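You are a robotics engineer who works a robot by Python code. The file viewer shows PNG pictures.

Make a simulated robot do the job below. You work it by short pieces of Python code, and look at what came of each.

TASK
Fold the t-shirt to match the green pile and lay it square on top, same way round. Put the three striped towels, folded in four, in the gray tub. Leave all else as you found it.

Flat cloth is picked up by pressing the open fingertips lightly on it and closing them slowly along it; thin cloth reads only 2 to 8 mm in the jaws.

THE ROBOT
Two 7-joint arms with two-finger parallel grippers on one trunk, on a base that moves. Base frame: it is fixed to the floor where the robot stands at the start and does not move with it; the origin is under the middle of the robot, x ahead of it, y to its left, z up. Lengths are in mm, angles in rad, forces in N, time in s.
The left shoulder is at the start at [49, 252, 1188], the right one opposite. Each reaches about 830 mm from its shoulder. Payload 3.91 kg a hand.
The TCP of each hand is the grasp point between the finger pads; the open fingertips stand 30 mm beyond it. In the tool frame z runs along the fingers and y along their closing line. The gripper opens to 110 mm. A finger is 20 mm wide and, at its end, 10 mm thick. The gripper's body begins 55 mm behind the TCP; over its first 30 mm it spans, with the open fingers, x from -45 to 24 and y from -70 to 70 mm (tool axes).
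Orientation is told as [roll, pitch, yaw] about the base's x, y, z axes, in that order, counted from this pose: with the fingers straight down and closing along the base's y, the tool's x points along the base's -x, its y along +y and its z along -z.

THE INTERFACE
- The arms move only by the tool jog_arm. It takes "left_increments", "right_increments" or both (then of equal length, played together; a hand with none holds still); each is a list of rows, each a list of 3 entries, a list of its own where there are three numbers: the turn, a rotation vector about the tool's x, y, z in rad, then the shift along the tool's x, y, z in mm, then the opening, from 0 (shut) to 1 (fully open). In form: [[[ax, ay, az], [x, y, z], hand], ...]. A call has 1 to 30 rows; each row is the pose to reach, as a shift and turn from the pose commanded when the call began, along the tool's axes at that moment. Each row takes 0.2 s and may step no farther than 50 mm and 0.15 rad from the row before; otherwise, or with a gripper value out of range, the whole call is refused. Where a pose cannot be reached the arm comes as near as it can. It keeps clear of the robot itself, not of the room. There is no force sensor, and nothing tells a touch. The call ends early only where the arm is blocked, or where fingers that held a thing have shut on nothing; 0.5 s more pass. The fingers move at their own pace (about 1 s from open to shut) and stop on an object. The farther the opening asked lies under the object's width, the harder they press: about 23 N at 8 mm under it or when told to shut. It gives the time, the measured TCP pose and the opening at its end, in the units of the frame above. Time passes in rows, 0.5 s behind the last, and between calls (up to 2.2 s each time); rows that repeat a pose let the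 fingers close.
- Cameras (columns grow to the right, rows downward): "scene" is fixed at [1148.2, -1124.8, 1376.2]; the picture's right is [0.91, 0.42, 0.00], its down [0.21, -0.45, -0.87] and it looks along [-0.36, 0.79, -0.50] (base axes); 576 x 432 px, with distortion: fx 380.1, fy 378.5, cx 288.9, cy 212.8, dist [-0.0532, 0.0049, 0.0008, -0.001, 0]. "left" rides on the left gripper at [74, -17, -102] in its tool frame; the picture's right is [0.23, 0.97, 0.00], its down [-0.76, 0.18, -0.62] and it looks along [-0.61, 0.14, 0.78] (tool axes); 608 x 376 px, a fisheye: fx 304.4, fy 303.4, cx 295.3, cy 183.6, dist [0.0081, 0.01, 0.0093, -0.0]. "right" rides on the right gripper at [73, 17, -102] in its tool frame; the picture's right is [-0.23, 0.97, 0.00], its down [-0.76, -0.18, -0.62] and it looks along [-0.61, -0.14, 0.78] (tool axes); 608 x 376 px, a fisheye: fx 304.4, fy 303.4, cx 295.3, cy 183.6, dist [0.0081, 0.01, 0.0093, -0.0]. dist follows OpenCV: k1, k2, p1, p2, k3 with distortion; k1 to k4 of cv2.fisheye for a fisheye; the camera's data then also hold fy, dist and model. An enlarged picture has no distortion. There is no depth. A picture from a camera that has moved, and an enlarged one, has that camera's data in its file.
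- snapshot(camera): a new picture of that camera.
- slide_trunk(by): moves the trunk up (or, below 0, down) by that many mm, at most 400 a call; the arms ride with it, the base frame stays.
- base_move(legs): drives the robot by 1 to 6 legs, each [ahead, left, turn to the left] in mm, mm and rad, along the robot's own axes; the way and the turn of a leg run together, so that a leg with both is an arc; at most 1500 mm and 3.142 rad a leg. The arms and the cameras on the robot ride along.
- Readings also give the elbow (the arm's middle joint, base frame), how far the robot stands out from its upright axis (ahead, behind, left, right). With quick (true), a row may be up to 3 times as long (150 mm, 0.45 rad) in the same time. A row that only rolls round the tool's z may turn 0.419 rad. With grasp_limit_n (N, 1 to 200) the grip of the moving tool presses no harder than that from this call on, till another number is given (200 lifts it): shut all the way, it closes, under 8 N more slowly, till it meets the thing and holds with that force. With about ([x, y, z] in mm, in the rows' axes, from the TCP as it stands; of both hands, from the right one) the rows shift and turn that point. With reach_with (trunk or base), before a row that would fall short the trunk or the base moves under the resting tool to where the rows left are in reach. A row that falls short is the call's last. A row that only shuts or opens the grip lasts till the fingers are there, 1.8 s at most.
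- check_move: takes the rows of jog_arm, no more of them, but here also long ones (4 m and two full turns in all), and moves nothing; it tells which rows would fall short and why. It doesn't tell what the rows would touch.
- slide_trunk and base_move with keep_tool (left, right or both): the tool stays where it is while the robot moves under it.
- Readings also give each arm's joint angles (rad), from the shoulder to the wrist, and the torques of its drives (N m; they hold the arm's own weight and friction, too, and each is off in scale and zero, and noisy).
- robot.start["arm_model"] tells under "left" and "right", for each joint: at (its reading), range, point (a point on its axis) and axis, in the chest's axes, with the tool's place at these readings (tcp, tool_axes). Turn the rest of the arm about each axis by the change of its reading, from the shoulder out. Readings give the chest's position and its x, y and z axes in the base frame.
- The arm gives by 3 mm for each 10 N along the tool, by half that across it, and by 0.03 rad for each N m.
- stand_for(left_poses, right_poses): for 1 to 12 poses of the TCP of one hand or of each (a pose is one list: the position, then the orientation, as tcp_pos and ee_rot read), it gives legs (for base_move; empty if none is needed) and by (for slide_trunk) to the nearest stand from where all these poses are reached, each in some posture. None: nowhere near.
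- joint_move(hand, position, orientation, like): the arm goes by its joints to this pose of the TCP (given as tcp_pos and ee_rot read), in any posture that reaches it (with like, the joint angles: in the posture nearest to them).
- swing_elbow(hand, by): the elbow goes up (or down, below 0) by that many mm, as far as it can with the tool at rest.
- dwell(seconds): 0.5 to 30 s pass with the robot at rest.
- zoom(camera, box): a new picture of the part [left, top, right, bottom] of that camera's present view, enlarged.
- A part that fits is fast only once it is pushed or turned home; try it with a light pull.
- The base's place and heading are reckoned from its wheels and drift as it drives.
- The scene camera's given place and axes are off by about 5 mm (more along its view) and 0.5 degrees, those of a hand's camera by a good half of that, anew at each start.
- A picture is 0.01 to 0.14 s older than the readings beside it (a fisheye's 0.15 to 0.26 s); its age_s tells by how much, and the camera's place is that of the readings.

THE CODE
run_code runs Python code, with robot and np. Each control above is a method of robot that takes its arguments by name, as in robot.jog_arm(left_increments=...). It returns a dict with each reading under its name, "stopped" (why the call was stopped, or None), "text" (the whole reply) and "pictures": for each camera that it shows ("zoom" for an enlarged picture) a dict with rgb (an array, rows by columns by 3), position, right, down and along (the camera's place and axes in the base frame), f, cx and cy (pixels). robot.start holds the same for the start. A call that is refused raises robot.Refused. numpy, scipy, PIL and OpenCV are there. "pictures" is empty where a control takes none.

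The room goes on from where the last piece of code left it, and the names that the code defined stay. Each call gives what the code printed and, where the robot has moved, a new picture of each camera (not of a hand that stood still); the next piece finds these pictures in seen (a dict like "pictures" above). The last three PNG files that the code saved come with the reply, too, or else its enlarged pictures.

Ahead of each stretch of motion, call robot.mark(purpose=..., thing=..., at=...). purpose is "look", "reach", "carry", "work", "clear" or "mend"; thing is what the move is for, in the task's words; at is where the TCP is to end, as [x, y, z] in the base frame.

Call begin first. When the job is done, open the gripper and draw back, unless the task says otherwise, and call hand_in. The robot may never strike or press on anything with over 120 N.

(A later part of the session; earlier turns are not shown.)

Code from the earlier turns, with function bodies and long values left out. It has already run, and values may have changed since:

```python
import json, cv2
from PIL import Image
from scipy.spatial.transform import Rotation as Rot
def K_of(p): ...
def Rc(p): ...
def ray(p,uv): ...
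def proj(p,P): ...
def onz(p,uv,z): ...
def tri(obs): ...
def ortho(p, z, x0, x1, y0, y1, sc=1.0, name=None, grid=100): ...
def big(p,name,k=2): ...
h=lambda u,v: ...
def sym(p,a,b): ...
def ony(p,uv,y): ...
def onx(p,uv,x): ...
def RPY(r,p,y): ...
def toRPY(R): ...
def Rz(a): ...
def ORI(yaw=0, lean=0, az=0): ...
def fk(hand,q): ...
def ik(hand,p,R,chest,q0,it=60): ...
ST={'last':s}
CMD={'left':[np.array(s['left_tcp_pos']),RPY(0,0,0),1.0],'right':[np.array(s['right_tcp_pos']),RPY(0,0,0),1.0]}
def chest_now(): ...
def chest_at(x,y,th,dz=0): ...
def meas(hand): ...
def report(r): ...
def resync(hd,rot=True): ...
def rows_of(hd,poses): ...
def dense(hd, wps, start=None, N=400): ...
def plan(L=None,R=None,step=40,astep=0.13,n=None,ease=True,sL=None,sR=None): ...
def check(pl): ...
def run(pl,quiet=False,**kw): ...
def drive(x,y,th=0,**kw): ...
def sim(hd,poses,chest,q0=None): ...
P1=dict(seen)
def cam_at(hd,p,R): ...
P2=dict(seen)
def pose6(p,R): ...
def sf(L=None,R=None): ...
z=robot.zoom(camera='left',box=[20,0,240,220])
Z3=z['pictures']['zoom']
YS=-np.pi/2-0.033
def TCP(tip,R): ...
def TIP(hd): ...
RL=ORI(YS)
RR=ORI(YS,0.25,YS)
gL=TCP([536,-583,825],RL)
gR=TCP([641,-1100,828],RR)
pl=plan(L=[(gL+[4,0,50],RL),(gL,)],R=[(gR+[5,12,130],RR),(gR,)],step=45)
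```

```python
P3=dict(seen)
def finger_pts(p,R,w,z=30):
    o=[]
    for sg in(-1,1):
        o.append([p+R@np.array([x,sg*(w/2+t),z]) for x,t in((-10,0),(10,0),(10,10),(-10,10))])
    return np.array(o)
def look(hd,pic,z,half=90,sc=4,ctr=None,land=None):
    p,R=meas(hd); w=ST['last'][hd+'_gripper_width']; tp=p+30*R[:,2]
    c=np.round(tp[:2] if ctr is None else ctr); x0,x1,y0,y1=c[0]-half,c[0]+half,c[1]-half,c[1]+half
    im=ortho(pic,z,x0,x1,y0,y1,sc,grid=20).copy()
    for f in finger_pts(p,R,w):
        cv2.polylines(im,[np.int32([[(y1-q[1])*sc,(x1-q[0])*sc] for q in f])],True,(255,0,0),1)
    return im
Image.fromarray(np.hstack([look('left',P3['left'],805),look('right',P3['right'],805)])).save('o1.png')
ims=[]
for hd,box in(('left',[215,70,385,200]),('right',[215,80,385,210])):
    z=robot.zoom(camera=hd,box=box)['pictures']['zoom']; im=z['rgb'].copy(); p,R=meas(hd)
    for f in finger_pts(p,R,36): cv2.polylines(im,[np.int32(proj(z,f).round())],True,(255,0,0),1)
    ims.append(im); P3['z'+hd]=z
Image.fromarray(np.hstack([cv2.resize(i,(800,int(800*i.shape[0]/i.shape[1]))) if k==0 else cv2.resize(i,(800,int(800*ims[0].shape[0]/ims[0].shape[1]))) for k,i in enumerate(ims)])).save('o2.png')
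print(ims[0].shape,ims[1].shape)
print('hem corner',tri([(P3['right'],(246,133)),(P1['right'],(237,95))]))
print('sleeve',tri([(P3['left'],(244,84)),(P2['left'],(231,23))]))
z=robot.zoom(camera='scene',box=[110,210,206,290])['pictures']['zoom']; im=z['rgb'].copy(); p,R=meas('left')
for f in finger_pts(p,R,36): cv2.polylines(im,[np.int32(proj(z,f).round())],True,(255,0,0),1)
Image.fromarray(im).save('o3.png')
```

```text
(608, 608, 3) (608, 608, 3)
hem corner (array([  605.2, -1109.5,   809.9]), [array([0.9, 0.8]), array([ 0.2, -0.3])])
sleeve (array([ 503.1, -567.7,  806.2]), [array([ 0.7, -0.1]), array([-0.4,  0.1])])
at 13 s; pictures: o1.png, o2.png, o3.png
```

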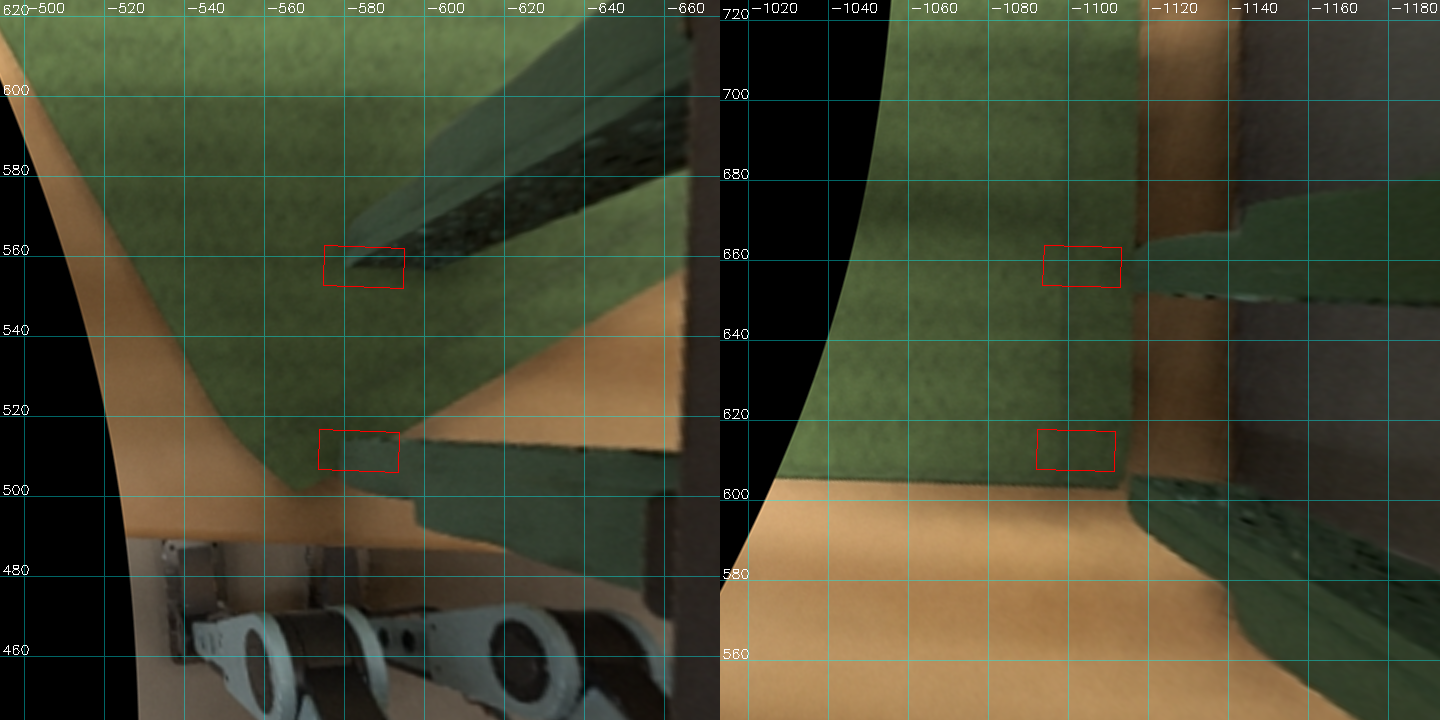

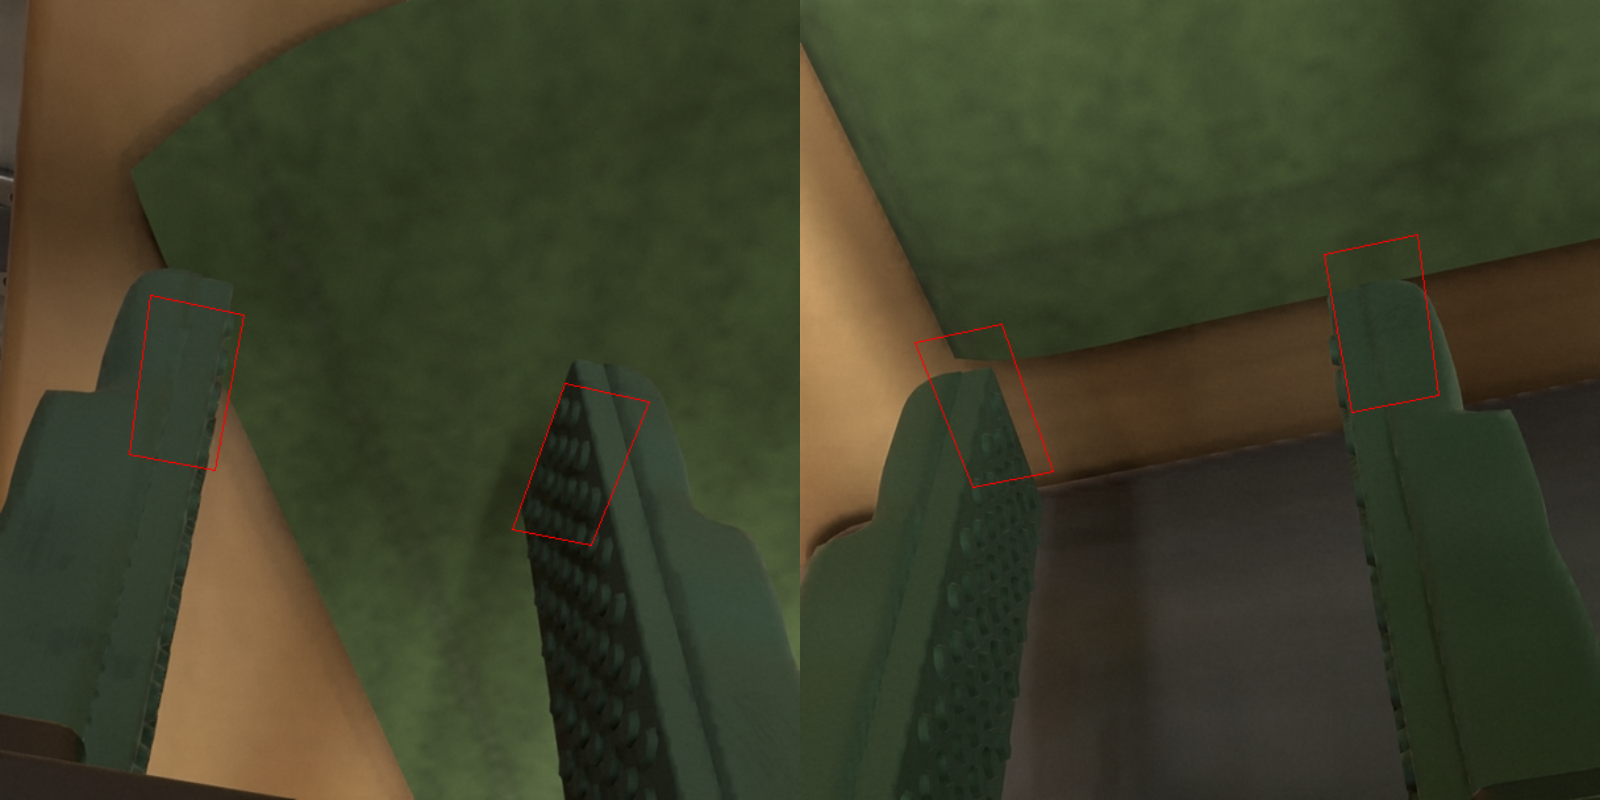

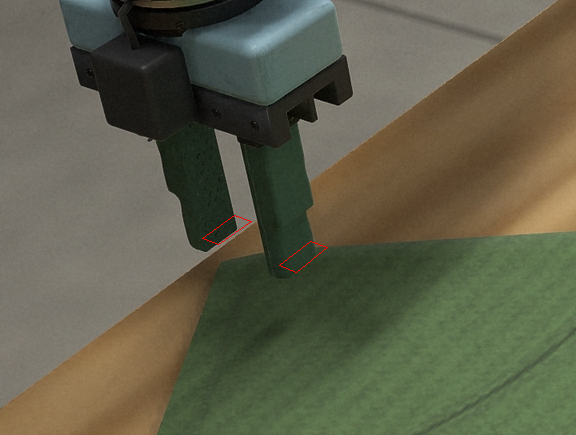

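```python
CORR={'left':(0,3.0),'right':(0.3,-4.6)}
def fix(p,hd):
    c=dict(p); c['position']=np.array(p['position'])+CORR[hd][0]*np.array(p['right'])+CORR[hd][1]*np.array(p['down']); return c
def snap(hd): return fix(robot.snapshot(camera=hd)['pictures'][hd],hd) if hd!='scene' else robot.snapshot(camera=hd)['pictures'][hd]
def zm(hd,box):
    z=robot.zoom(camera=hd,box=box)['pictures']['zoom']; return z if hd=='scene' else fix(z,hd)
print('hem corner',tri([(fix(P3['right'],'right'),(246,133)),(fix(P1['right'],'right'),(237,95))]))
print('sleeve',tri([(fix(P3['left'],'left'),(244,84)),(fix(P2['left'],'left'),(231,23))]))
for hd in CMD: resync(hd,rot=False)
def tq(): 
    for hd in('left','right'): print(hd,'tq',ST['last'][hd+'_joint torques'],'tip',TIP(hd).round(1))
tq()
gL=TCP([537,-578,805],RL); gR=TCP([638,-1094,808],RR)
pl=plan(L=[(gL+[0,0,6],RL),(gL,)],R=[(gR+[0,0,6],RR),(gR,)],n=3)
r=run(pl); tq()
```

```text
hem corner (array([  604.1, -1110.6,   801.2]), [array([0.2, 0.1]), array([ 0.1, -0.1])])
sleeve (array([ 503.6, -570. ,  808.1]), [array([ 0.7, -0.1]), array([-0.4,  0.1])])
left tq [9.25, 2.27, 6.17, 2.31, -0.04, 0.01, 0.05] tip [ 534.3 -584.4  824.4]
right tq [14.46, -0.1, 6.1, 0.26, -0.18, 0.11, -0.13] tip [  635.4 -1102.8   827.4]
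left [ 537.1 -577.6  834.8] rpy [0.002, 0.005, -1.597] w 36.0 | off [ 0.1  0.4 -0.2] [ 0.005 -0.002  0.007] q [ 1.68  1.11 -1.92  2.36  1.05 -1.27 -0.25]
right [  638.5 -1085.9   837.9] rpy [-0.01, -0.252, -1.601] w 36.0 | off [0.3 0.7 0.8] [-0.002  0.01   0.   ] q [ 2.01  0.7  -2.2   2.01 -1.83  1.27 -0.15]
t 14.4 base [240.0, -842.8, 0.009] chest [268.5, -841.6, 1194.3] pitch 0.372
left tq [9.25, 2.3, 6.06, 2.2, -0.01, -0.01, 0.05] tip [ 537.2 -577.5  804.8]
right tq [14.8, 0.34, 6.17, 0.5, -0.08, 0.17, -0.17] tip [  638.  -1093.4   808.8]
at 14 s; pictures: scene, right, left
```

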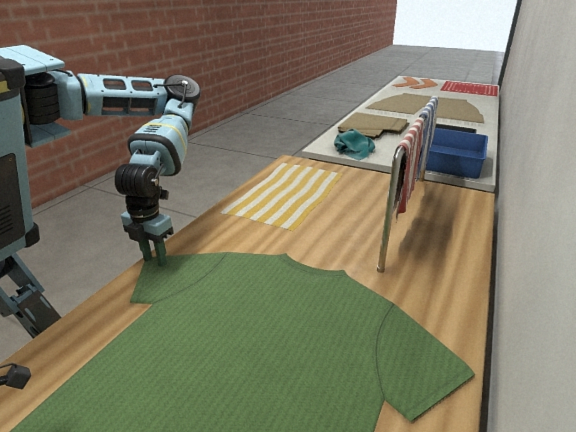

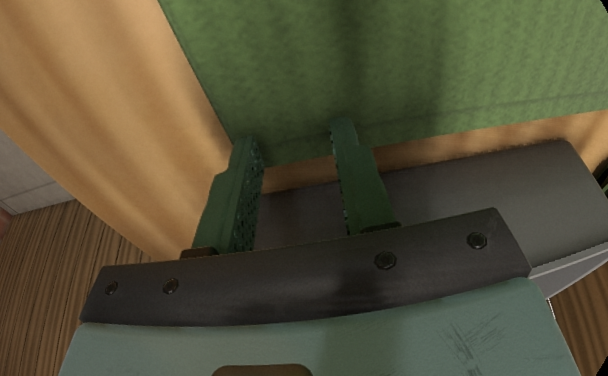

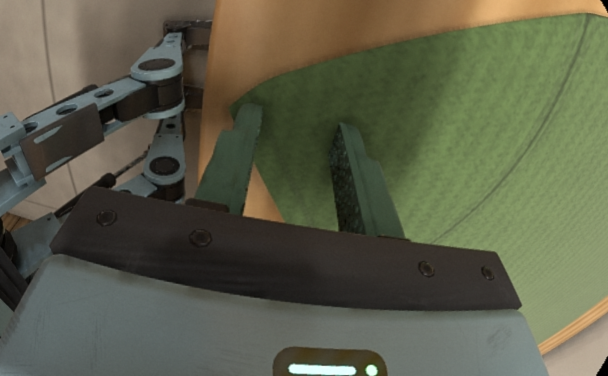

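```python
def force(hd,r0,r1=None):
    r1=r1 or ST['last']; q=r1[hd+'_joint angles']; t,Rt,pts,axs=fk(hd,q); t=t+30*Rt[:,2]
    J=np.cross(axs,t-pts)/1000; d=np.array(r1[hd+'_joint torques'])-np.array(r0[hd+'_joint torques'])
    w=np.array([1,1,1,1,3,3,3.]); F=np.linalg.lstsq(J*w[:,None],-d*w,rcond=None)[0]
    return (np.array(r1['chest axes']).T@F).round(1)
rfree=ST['last']
pl=plan(L=[(CMD['left'][0]-[0,0,4],)],R=[(CMD['right'][0]-[0,0,4],)],n=1)
r=run(pl); tq(); print(force('left',rfree),force('right',rfree))
```

```text
left [ 537.1 -577.4  832.3] rpy [0.002, 0.005, -1.599] w 36.0 | off [0.1 0.6 1.3] [ 0.005 -0.002  0.005] q [ 1.67  1.1  -1.92  2.36  1.04 -1.26 -0.25]
right [  638.3 -1087.    833.5] rpy [-0.01, -0.252, -1.601] w 36.0 | off [ 0.1 -0.4  0.4] [-0.002  0.01   0.   ] q [ 2.    0.7  -2.21  2.01 -1.84  1.26 -0.15]
t 15.1 base [240.0, -842.8, 0.009] chest [268.4, -841.7, 1194.3] pitch 0.372
left tq [8.7, 2.18, 5.68, 1.75, -0.11, 0.09, 0.06] tip [ 537.2 -577.3  802.3]
right tq [14.02, -0.06, 5.71, -0.11, -0.14, 0.09, -0.17] tip [  637.8 -1094.5   804.4]
[-0.6  0.3  2.9] [-0.5  0.1  2.6]
at 15 s; pictures: scene, right
```

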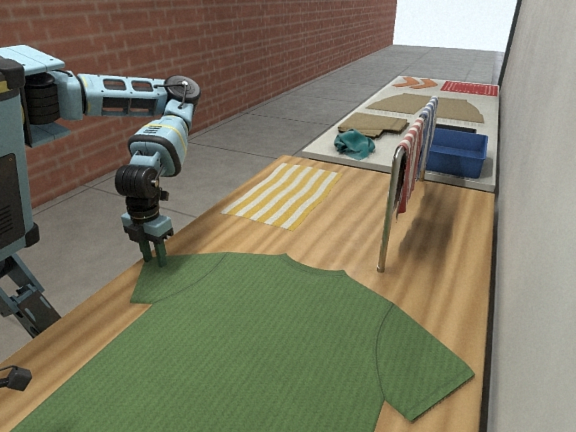

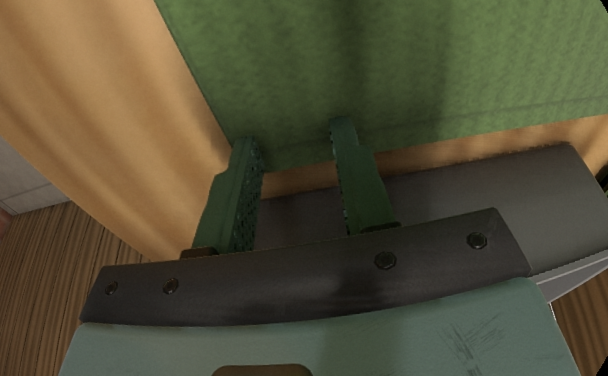

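```python
EX=np.array([np.cos(-0.033),np.sin(-0.033),0]); EY=np.array([-EX[1],EX[0],0]); EZ=np.array([0,0,1.])
def pinch_rows(hd,shift=(0,0,0),dz=-1.5,n=6,hold=2):
    p,R,g=CMD[hd]; p=p+[0,0,dz]; o=[(p,R,g)] if dz else []
    for i in range(1,n+1): o.append((p+np.array(shift)*i/n,R,g*(1-i/n)))
    return o+[o[-1]]*hold
robot.mark(purpose='work',thing='t-shirt',at=(CMD['right'][0]+16*EX).tolist())
pl={'left':pinch_rows('left',16*EX),'right':pinch_rows('right',16*EX,dz=-2)}
r=run(pl); tq(); print(force('left',rfree),force('right',rfree))
big(zm('left',[200,60,400,220]),'o1.png',1); big(zm('right',[200,60,400,220]),'o2.png',1); big(zm('scene',[110,210,230,310]),'o3.png',1)
```

```text
left [ 551.9 -578.3  832.3] rpy [-0.002, 0.002, -1.6] w 3.7 | off [-1.1  0.2  2.8] [0.002 0.002 0.004] q [ 1.68  1.09 -1.9   2.31  1.08 -1.26 -0.29]
right [  653.8 -1087.2   831.7] rpy [-0.007, -0.256, -1.601] w 0.0 | off [-0.4 -0.1  0.6] [-0.006  0.007  0.001] q [ 2.    0.68 -2.2   1.95 -1.82  1.26 -0.19]
t 17.0 base [240.0, -842.8, 0.009] chest [268.0, -842.1, 1194.2] pitch 0.372
left tq [9.26, 2.34, 5.71, 1.0, -0.37, 0.05, 0.04] tip [ 551.8 -578.2  802.3]
right tq [13.95, -0.56, 5.73, -0.32, -0.25, -0.06, -0.08] tip [  653.4 -1094.8   802.7]
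[-1.9 -0.3  3.5] [-1.2 -0.4  3.5]
at 18 s; pictures: scene, right, left, o1.png, o2.png, o3.png
```

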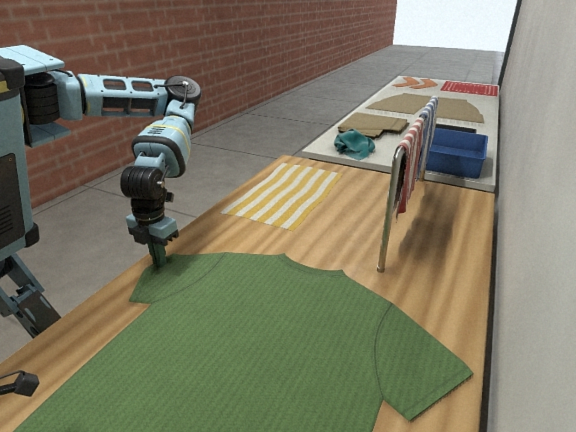

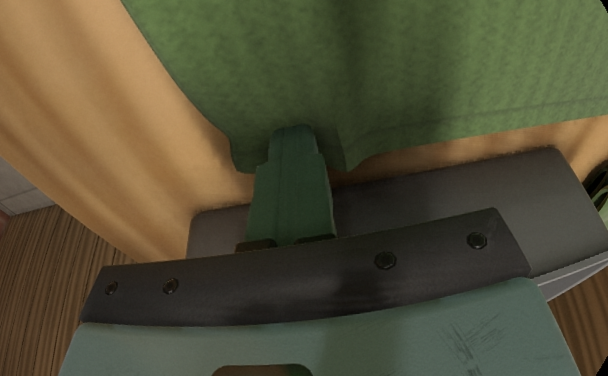

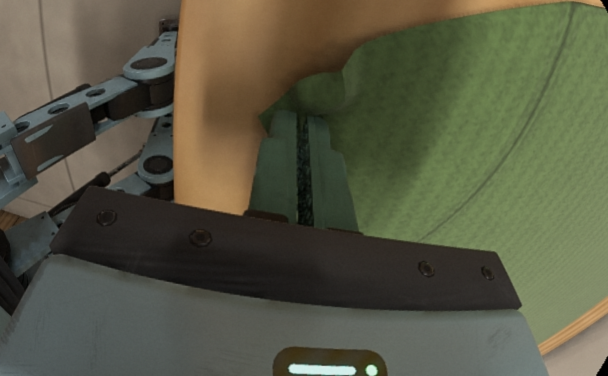

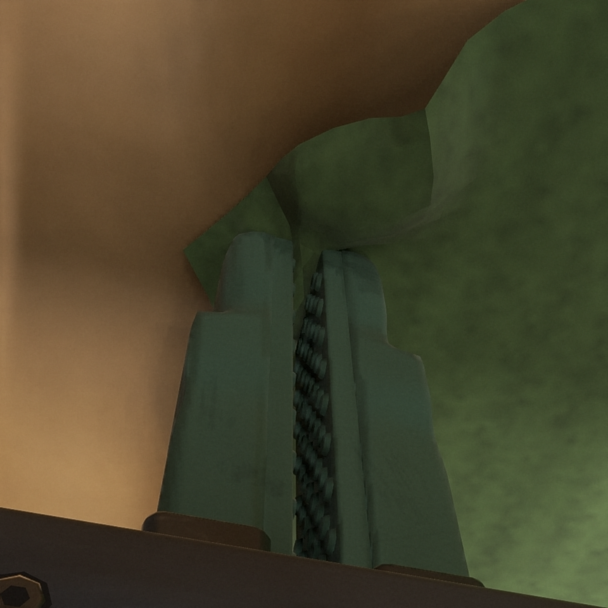

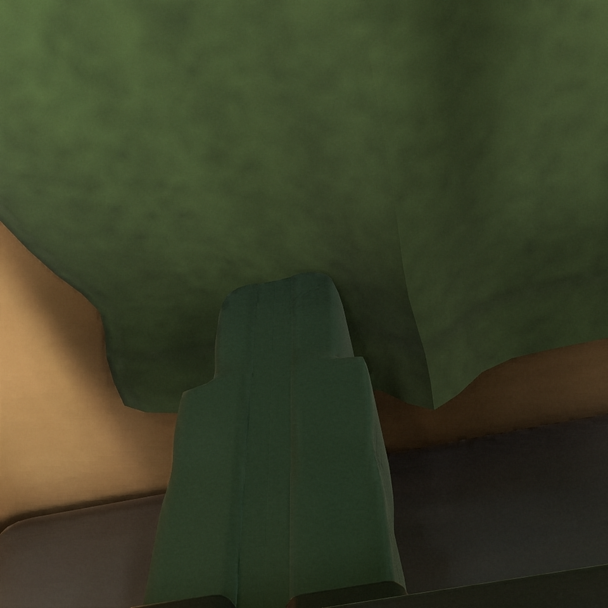

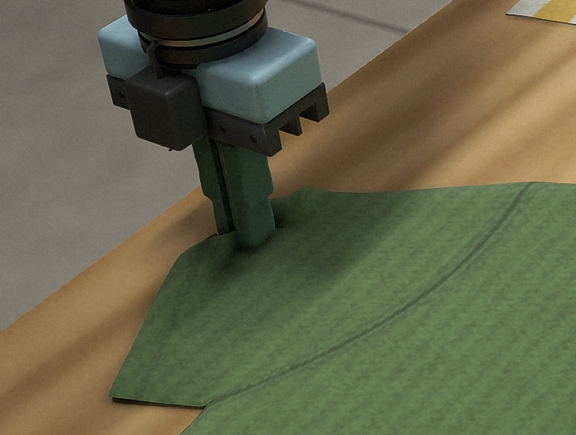

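```python
RR=ORI(YS,0.1,YS); RR=Rot.from_rotvec([0,-0.008,0]).as_matrix()@RR
gR=TCP([641,-1092,815],RR)
robot.mark(purpose='mend',thing='t-shirt',at=(gR-[0,0,17]).tolist())
p,R_,g=CMD['right']
o=[(p+[0,0,9],R_,0.0),((p+gR)/2+[0,0,9],RR,0.2),(gR,RR,0.36),(gR,RR,0.36)]
r=run({'right':o}); tq(); rfree=r
Image.fromarray(look('right',snap('right'),802)).save('o1.png')
```

```text
left [ 552.4 -578.3  832.3] rpy [0.0, 0.0, -1.6] w 3.4 | off [-0.6  0.2  2.8] [0.    0.    0.004] q [ 1.68  1.09 -1.9   2.31  1.08 -1.26 -0.29]
right [  641.  -1088.6   845.2] rpy [0.0, -0.105, -1.602] w 40.0 | off [0.1 0.4 0.4] [-0.005  0.008  0.002] q [ 2.01  0.81 -2.16  2.05 -1.82  1.17 -0.24]
t 19.0 base [240.1, -842.8, 0.009] chest [268.5, -841.8, 1194.2] pitch 0.372
left tq [9.35, 2.77, 5.7, 1.12, -0.2, -0.01, -0.01] tip [ 552.4 -578.3  802.3]
right tq [13.21, 0.17, 6.25, 0.42, -0.1, 0.14, -0.1] tip [  640.9 -1091.7   815.4]
at 19 s; pictures: scene, right, o1.png
```

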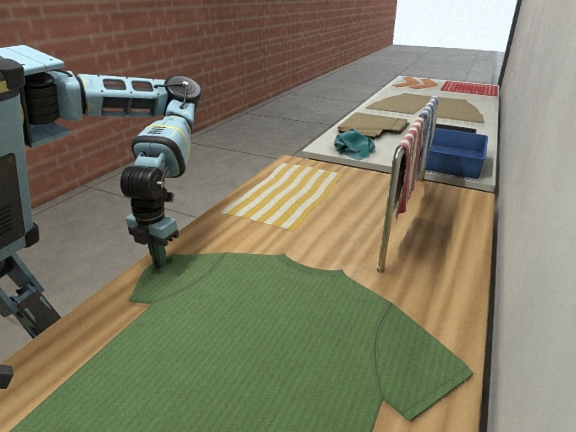

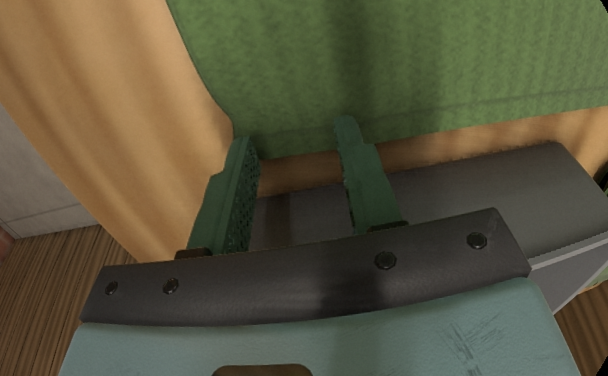

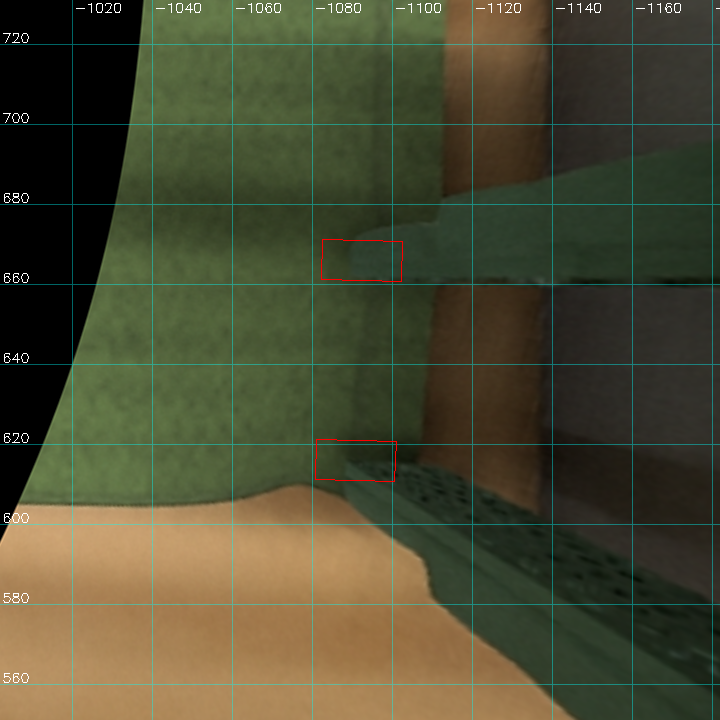

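```python
p=CMD['right'][0]
r=run({'right':[(p+[1,1,-11],RR,0.36),(p+[1,1,-17.5],RR,0.36)]}); tq(); print(force('right',rfree))
```

```text
left [ 552.3 -578.3  832.4] rpy [0.002, 0.002, -1.601] w 3.4 | off [-0.7  0.2  2.9] [ 0.002 -0.002  0.003] q [ 1.68  1.09 -1.9   2.31  1.08 -1.26 -0.29]
right [  641.9 -1087.9   830.9] rpy [0.0, -0.107, -1.602] w 40.0 | off [0.  0.1 3.6] [-0.007  0.008  0.002] q [ 1.98  0.8  -2.17  2.02 -1.84  1.15 -0.24]
t 19.6 base [240.0, -842.8, 0.009] chest [267.6, -842.0, 1194.4] pitch 0.371
left tq [8.45, 2.09, 5.44, 1.07, -0.14, 0.02, 0.02] tip [ 552.4 -578.2  802.4]
right tq [10.36, 0.02, 4.89, 0.16, -0.12, -0.56, -0.15] tip [  641.8 -1091.1   801.1]
[-0.9 -1.8  9. ]
at 20 s; pictures: scene, right
```

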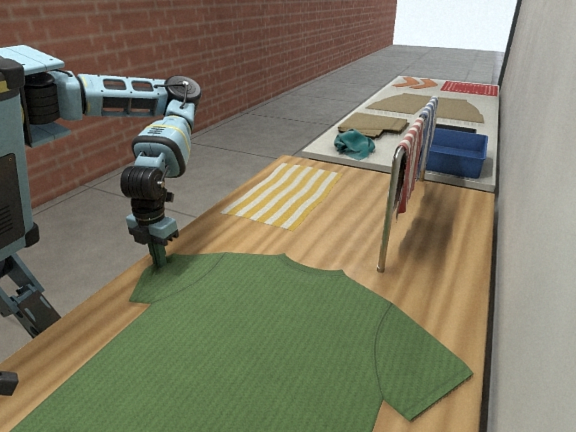

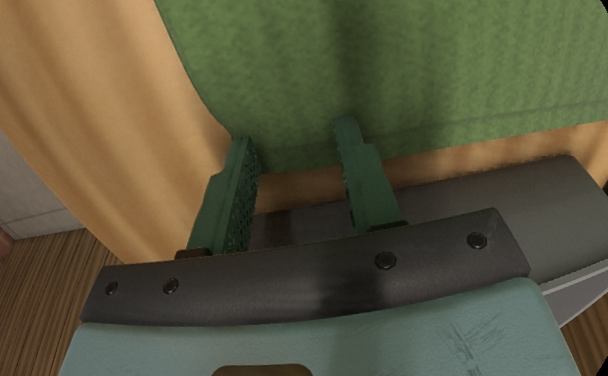

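```python
robot.mark(purpose='work',thing='t-shirt',at=(CMD['right'][0]+18*EX).tolist())
r=run({'right':pinch_rows('right',18*EX,dz=0,n=7)}); tq(); print(force('right',rfree))
big(zm('right',[200,60,400,220]),'o2.png',1)
```

```text
left [ 552.3 -578.3  832.3] rpy [0.002, 0.002, -1.601] w 3.4 | off [-0.7  0.2  2.8] [ 0.002 -0.002  0.003] q [ 1.68  1.09 -1.9   2.31  1.08 -1.26 -0.29]
right [  659.4 -1087.4   830.6] rpy [0.005, -0.106, -1.6] w 5.9 | off [-0.5  1.2  3.3] [-0.006  0.003  0.004] q [ 1.97  0.78 -2.15  1.96 -1.82  1.15 -0.28]
t 21.6 base [240.0, -842.8, 0.009] chest [267.7, -841.9, 1194.2] pitch 0.371
left tq [8.93, 2.6, 5.71, 1.24, -0.07, -0.08, 0.02] tip [ 552.4 -578.2  802.3]
right tq [12.13, 0.56, 4.85, -0.2, -0.43, -0.23, -0.12] tip [  659.5 -1090.6   800.8]
[-2.  -0.   5.8]
at 22 s; pictures: scene, right, o2.png
```

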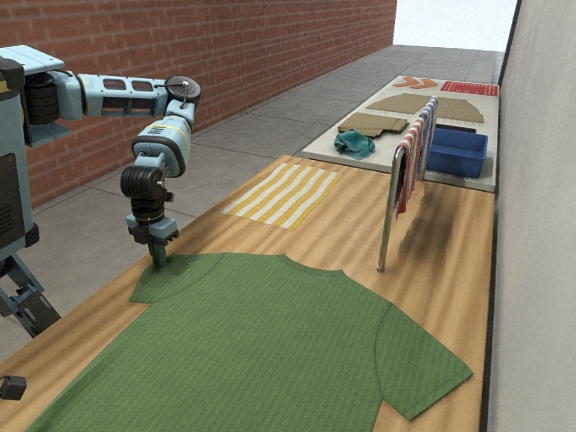

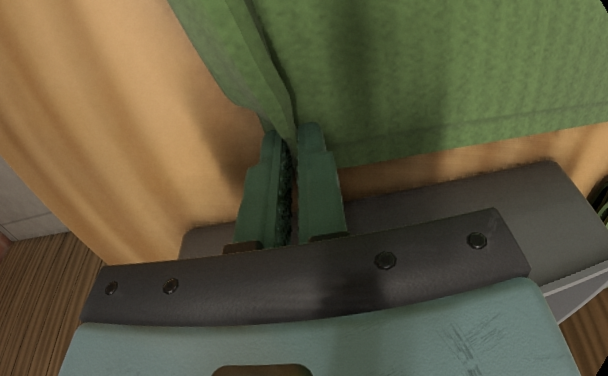

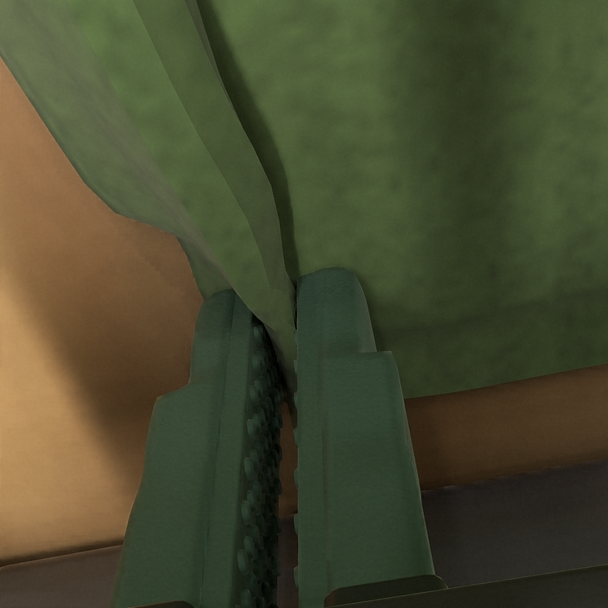

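```python
def arc(t0,t1,b,R_a,R_b,ths,g=0.0,pw=1.0):
    # fingertip path: half ellipse from t0 to t1, height b; orientation blends from R_a to R_b
    o=[]; rv=Rot.from_matrix(R_b@R_a.T).as_rotvec(); t0=np.array(t0,float); t1=np.array(t1,float)
    for th in ths:
        f=(1-np.cos(th))/2; tp=t0*(1-f)+t1*f+EZ*b*np.sin(th)**pw
        R=Rot.from_rotvec(rv*(th/np.pi)).as_matrix()@R_a; o.append((TCP(tp,R),R,g))
    return o
def tilt(R,ang,az):  # tips swing toward azimuth az
    return Rot.from_rotvec(np.array([np.sin(az),-np.cos(az),0.])*ang).as_matrix()@R
tL0=np.array([552.4,-578.2,802]); tR0=np.array([659.5,-1090.6,801])
tL1=np.array([912,-590,818]); tR1=np.array([754,-1090,817])
RL0=CMD['left'][1]; RR0=CMD['right'][1]
RL1=tilt(ORI(YS),0.75,np.pi-0.033); RR1=tilt(ORI(YS,0.22,YS),0.75,np.pi-0.033)
ths=np.array([0.08,0.22,0.42,0.64,0.86,1.08,1.30,1.52,1.72,1.88,1.97])
ths2=np.array([2.08,2.28,2.5,2.72,2.9,3.05,np.pi])
AL=lambda t:arc(tL0,tL1,150,RL0,RL1,t); AR=lambda t:arc(tR0,tR1,48,RR0,RR1,t)
pl={'left':AL(ths),'right':AR(ths)}
c=check(pl)
ch=chest_at(455,-840,-0.25)
for hd,A in(('left',AL),('right',AR)):
    w,m,q=sim(hd,A(ths),chest_now()); print(hd,w,m,q.round(2)); w,m,q=sim(hd,A(ths2),ch,q); print(hd,w,m,q.round(2))
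print([np.linalg.norm(a[0]+30*a[1][:,2]-b[0]-30*b[1][:,2]).round() for a,b in zip(AL(np.r_[ths,ths2]),AR(np.r_[ths,ths2]))])
```

```text
every row is in reach
left 0.5 0.12 [ 1.95  0.34 -1.76  0.74  1.88 -1.89 -1.21]
left 0.5 0.3 [ 1.69  0.88 -1.82  1.33  1.97 -1.7  -0.95]
right 0.7 0.41 [ 1.95  0.48 -2.04  1.26 -1.22  1.59 -0.89]
right 0.7 0.36 [ 1.84  0.3  -2.1   1.48 -1.17  1.65 -0.77]
[np.float64(523.0), np.float64(523.0), np.float64(522.0), np.float64(521.0), np.float64(520.0), np.float64(519.0), np.float64(518.0), np.float64(517.0), np.float64(517.0), np.float64(518.0), np.float64(518.0), np.float64(519.0), np.float64(520.0), np.float64(522.0), np.float64(523.0), np.float64(524.0), np.float64(524.0), np.float64(524.0)]
at 22 s; pictures: scene
```

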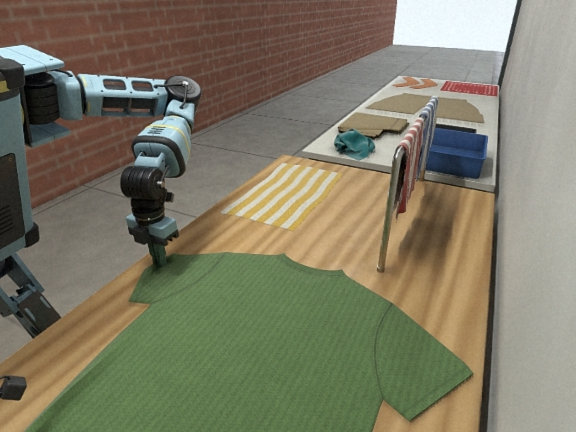

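```python
ths=np.array([0.08,0.22,0.42,0.64,0.86,1.08,1.30,1.52,1.72,1.86])
pl={'left':AL(ths),'right':AR(ths)}
robot.mark(purpose='work',thing='t-shirt',at=pl['left'][-1][0].tolist())
r=run(pl); tq()
```

```text
left [ 796.1 -584.6  984.7] rpy [-0.436, 0.0, -1.594] w 3.4 | off [-0.3  1.6  1.6] [-0.    -0.008  0.01 ] q [ 1.95  0.46 -1.7   0.98  1.86 -1.85 -1.07]
right [  734.  -1085.1   883.7] rpy [-0.455, -0.155, -1.515] w 4.0 | off [ 1.1  0.4 -0.3] [-0.006  0.008  0.004] q [ 1.96  0.5  -2.05  1.3  -1.23  1.57 -0.86]
t 24.1 base [240.1, -842.8, 0.009] chest [268.4, -841.7, 1194.8] pitch 0.371
left tq [20.54, 0.94, 6.71, -1.21, 0.16, -0.35, 0.0] tip [ 783.4 -584.3  957.5]
right tq [18.59, 0.42, 6.13, -1.47, 0.05, 0.32, -0.11] tip [  721.1 -1090.    857.1]
at 24 s; pictures: scene, right, left
```

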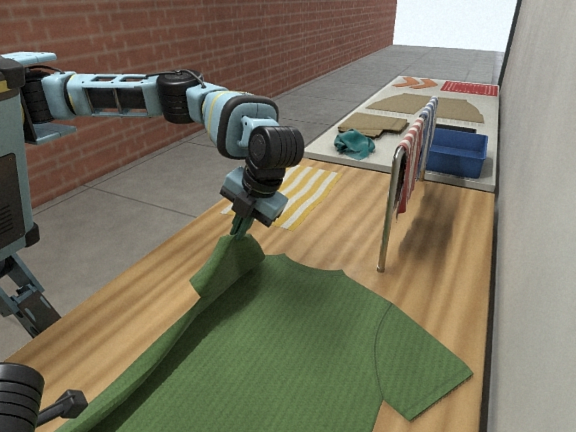

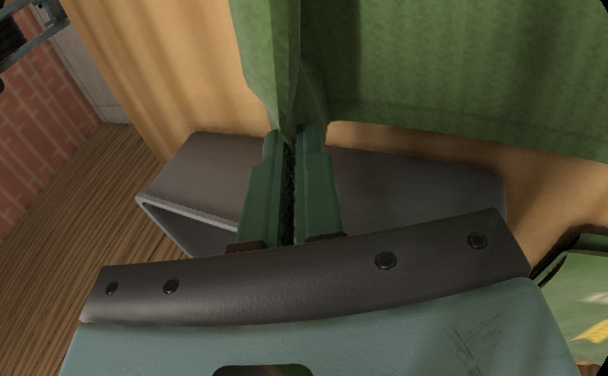

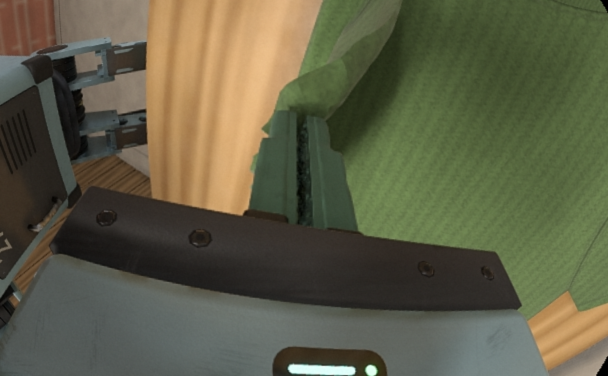

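```python
r=drive(455,-850,-0.1,keep_tool='both'); tq(); print(r['stands out'])
```

```text
left [ 787.9 -584.2  984. ] rpy [-0.44, -0.002, -1.599] w 3.4 | off [-8.5  2.   0.9] [-0.002 -0.004  0.005] q [ 1.96  1.17 -1.7   2.17  1.9  -1.68 -0.49]
right [  723.3 -1085.    883.6] rpy [-0.454, -0.155, -1.525] w 4.0 | off [-9.6  0.5 -0.4] [-0.005  0.008 -0.006] q [ 2.02  0.66 -2.12  2.11 -1.38  1.39 -0.34]
t 30.4 base [439.3, -851.3, -0.101] chest [473.7, -851.8, 1194.6] pitch 0.371
left tq [11.09, 0.87, 7.71, -0.24, 0.43, -0.27, 0.01] tip [ 775.1 -583.9  956.9]
right tq [13.32, -0.59, 6.1, 0.48, 0.33, 0.25, -0.2] tip [  710.3 -1089.8   857. ]
[460.0, 280.0, 610.0, 510.0]
at 30 s; pictures: scene, right, left
```

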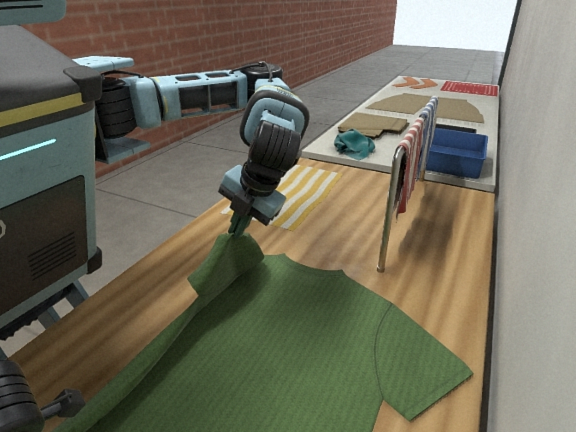

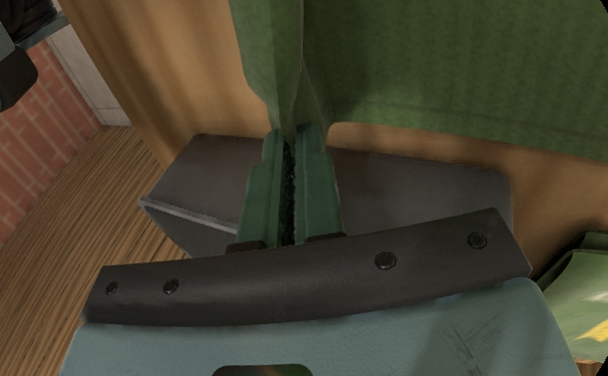

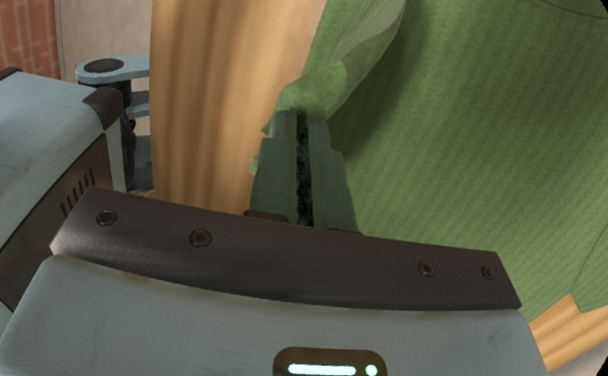

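```python
P4={k:(fix(v,k) if k!='scene' else v) for k,v in seen.items()}
a=ortho(P4['left'],802,440,1300,-1000,-400,1.2,grid=50); b=ortho(fix(P2['left'],'left'),802,440,1300,-1000,-400,1.2,grid=50)
Image.fromarray(np.hstack([a,b])).save('o1.png')
a=ortho(P4['right'],802,500,1000,-1300,-950,2,grid=50); b=ortho(fix(P3['right'],'right'),802,500,1000,-1300,-950,2,grid=50)
Image.fromarray(np.hstack([a,b])).save('o2.png')
```

```text
at 30 s; pictures: o1.png, o2.png
```

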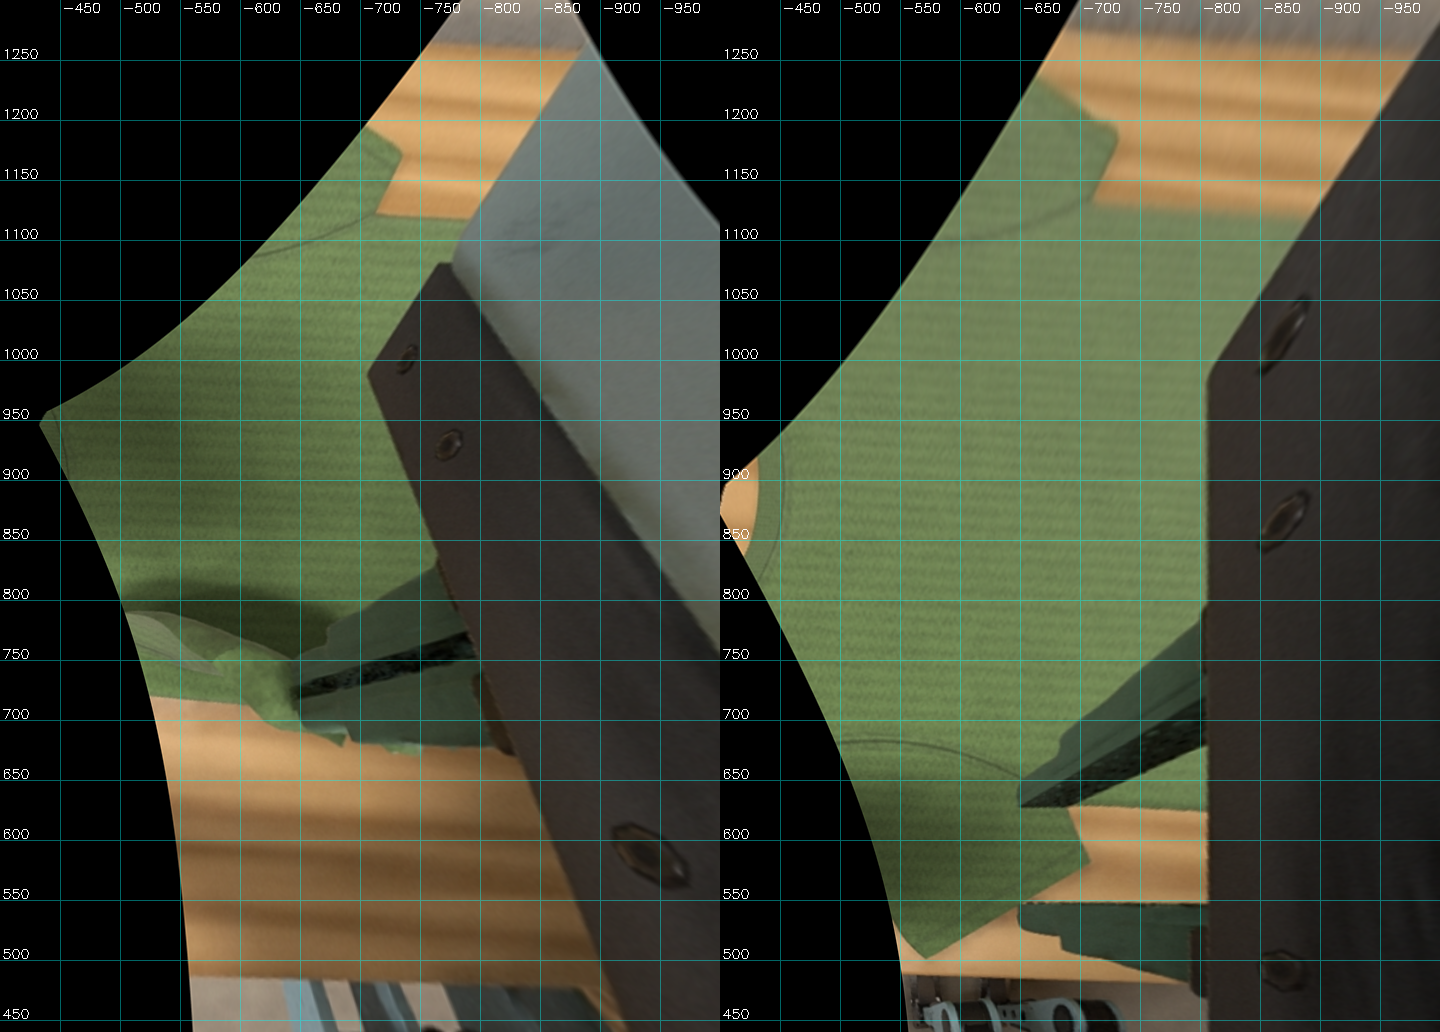

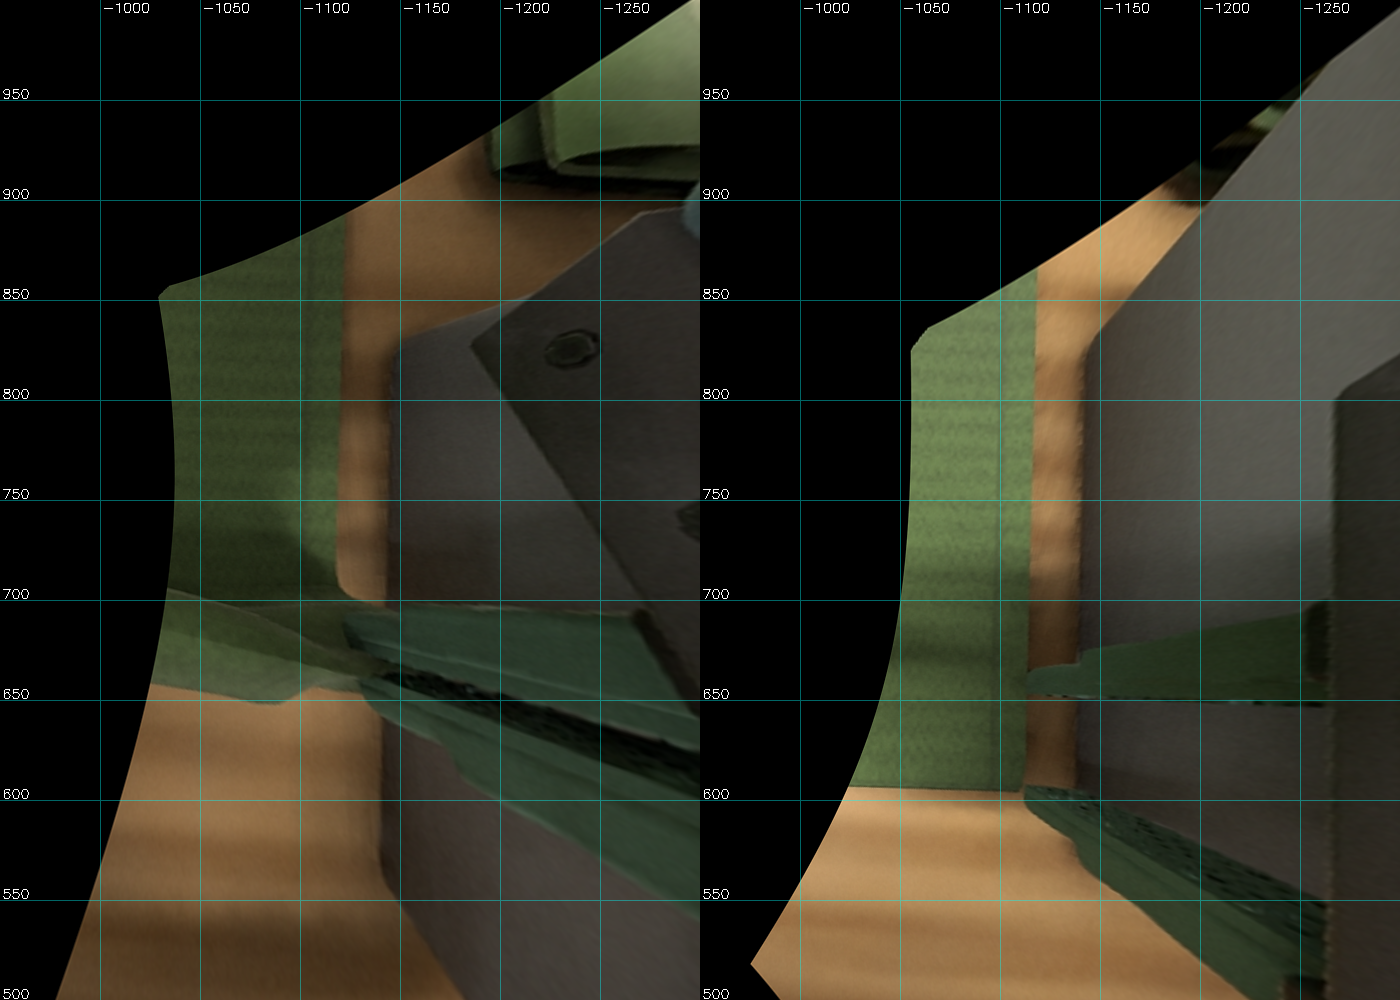

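```python
for hd in CMD: resync(hd,rot=False)
CMD['right'][1]=Rz(-0.006)@CMD['right'][1]
dd=np.array([-3,-3,0]); tL0=tL0+dd;tR0=tR0+dd;tL1=tL1+dd;tR1=tR1+dd
ths2=np.array([1.92,2.08,2.28,2.5,2.72,2.9,3.05,np.pi])
pl={'left':AL(ths2),'right':AR(ths2)}
c=check(pl)
robot.mark(purpose='work',thing='t-shirt',at=pl['left'][-1][0].tolist())
r=run(pl); tq()
ortho(snap('scene'),806,450,1300,-1150,-350,1.2,'o1.png',grid=50)
```

```text
every row is in reach
left [ 929.6 -593.4  840.7] rpy [-0.744, 0.0, -1.599] w 3.4 | off [0.2 0.3 0.7] [-0.    -0.006  0.005] q [ 1.66  0.62 -1.76  1.09  1.92 -1.8  -1.03]
right [  770.8 -1087.5   838. ] rpy [-0.768, -0.162, -1.454] w 4.0 | off [-0.4 -0.4 -0.4] [-0.002  0.006 -0.002] q [ 1.85  0.47 -2.11  1.61 -1.16  1.59 -0.69]
t 33.1 base [439.4, -851.3, -0.101] chest [473.5, -851.5, 1195.6] pitch 0.369
left tq [17.39, 2.77, 6.82, -1.07, 0.26, -0.74, -0.01] tip [ 909.3 -592.8  818.6]
right tq [15.62, 0.58, 5.83, -0.01, 0.3, 0.42, -0.12] tip [  750.5 -1093.4   816.7]
at 33 s; pictures: scene, right, left, o1.png
```

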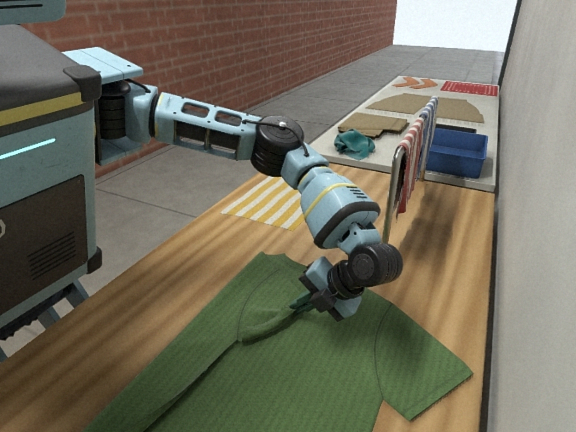

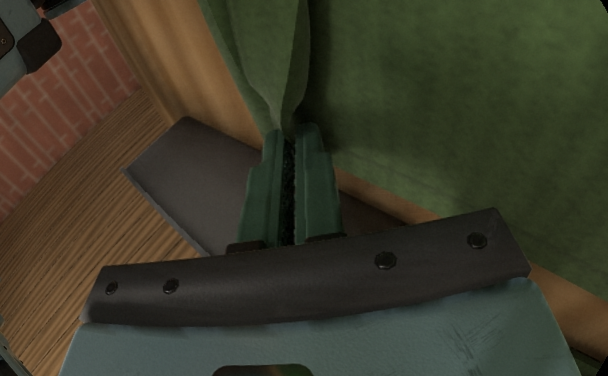

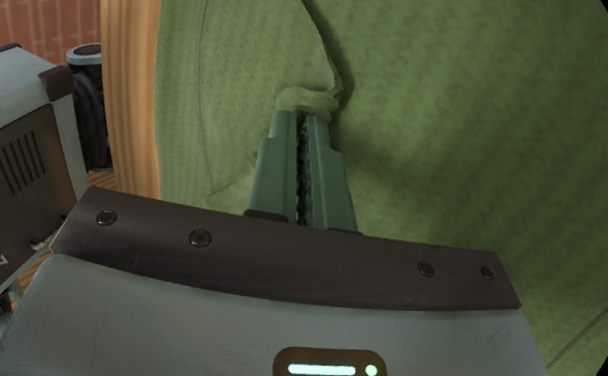

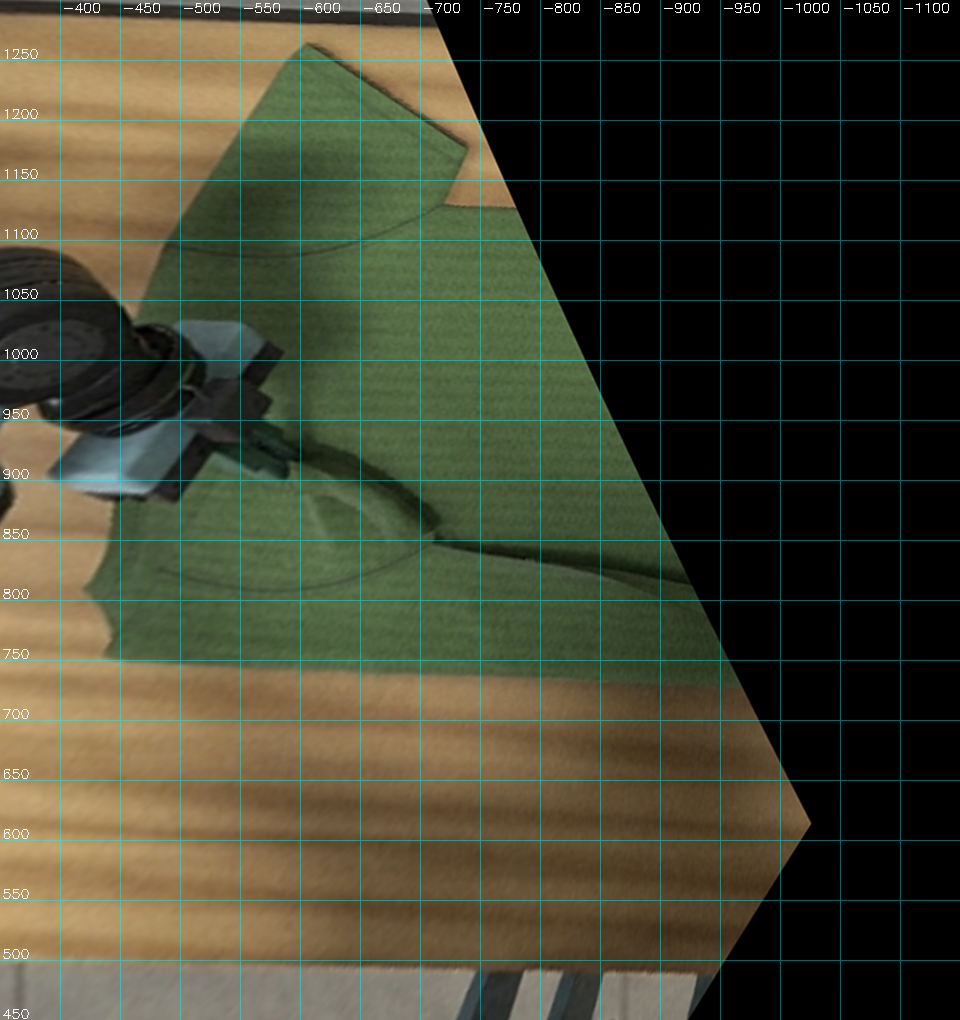

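```python
def release_rows(hd,g=0.28,back=50,n=3):
    p,R,_=CMD[hd]; yv=R[:,1]*np.sign(R[2,1]) if abs(R[2,1])>0.15 else np.zeros(3)
    o=[(p+yv*g*55*f,R,g*f) for f in(0.5,1.0)]; p=o[-1][0]
    return o+[(p-R[:,2]*back*f,R,g) for f in np.array([0.2,0.55,1.0])]
pl={hd:release_rows(hd) for hd in CMD}
RLf=ORI(-0.033,0.72,-0.033); RRf=ORI(YS,0.08,YS)
gL=TCP([1226,-612,850],RLf); gR=TCP([1052,-1112,845],RRf)
p2=plan(L=[([1070,-600,925],None if 0 else ORI(-0.7,0.15,0)),(gL,RLf,0.38)],R=[([930,-1095,915],RRf),(gR,RRf,0.36)],sL=pl['left'][-1],sR=pl['right'][-1],step=45,astep=0.14)
full={hd:pl[hd]+p2[hd] for hd in pl}; print(len(full['left'])); c=check(full)
for hd in full: print(sim(hd,full[hd],chest_now()))
```

```text
22
every row is in reach
(np.float64(0.6), np.float64(0.12), array([ 1.68207788,  0.57437335, -1.65914313,  1.01211966,  0.95622241,
       -0.69108032,  0.85277148]))
(np.float64(0.6), np.float64(0.34), array([ 1.89407393,  0.29667469, -1.95785384,  0.92671813, -1.43006263,
        1.26763195, -1.01652759]))
at 33 s; pictures: scene
```

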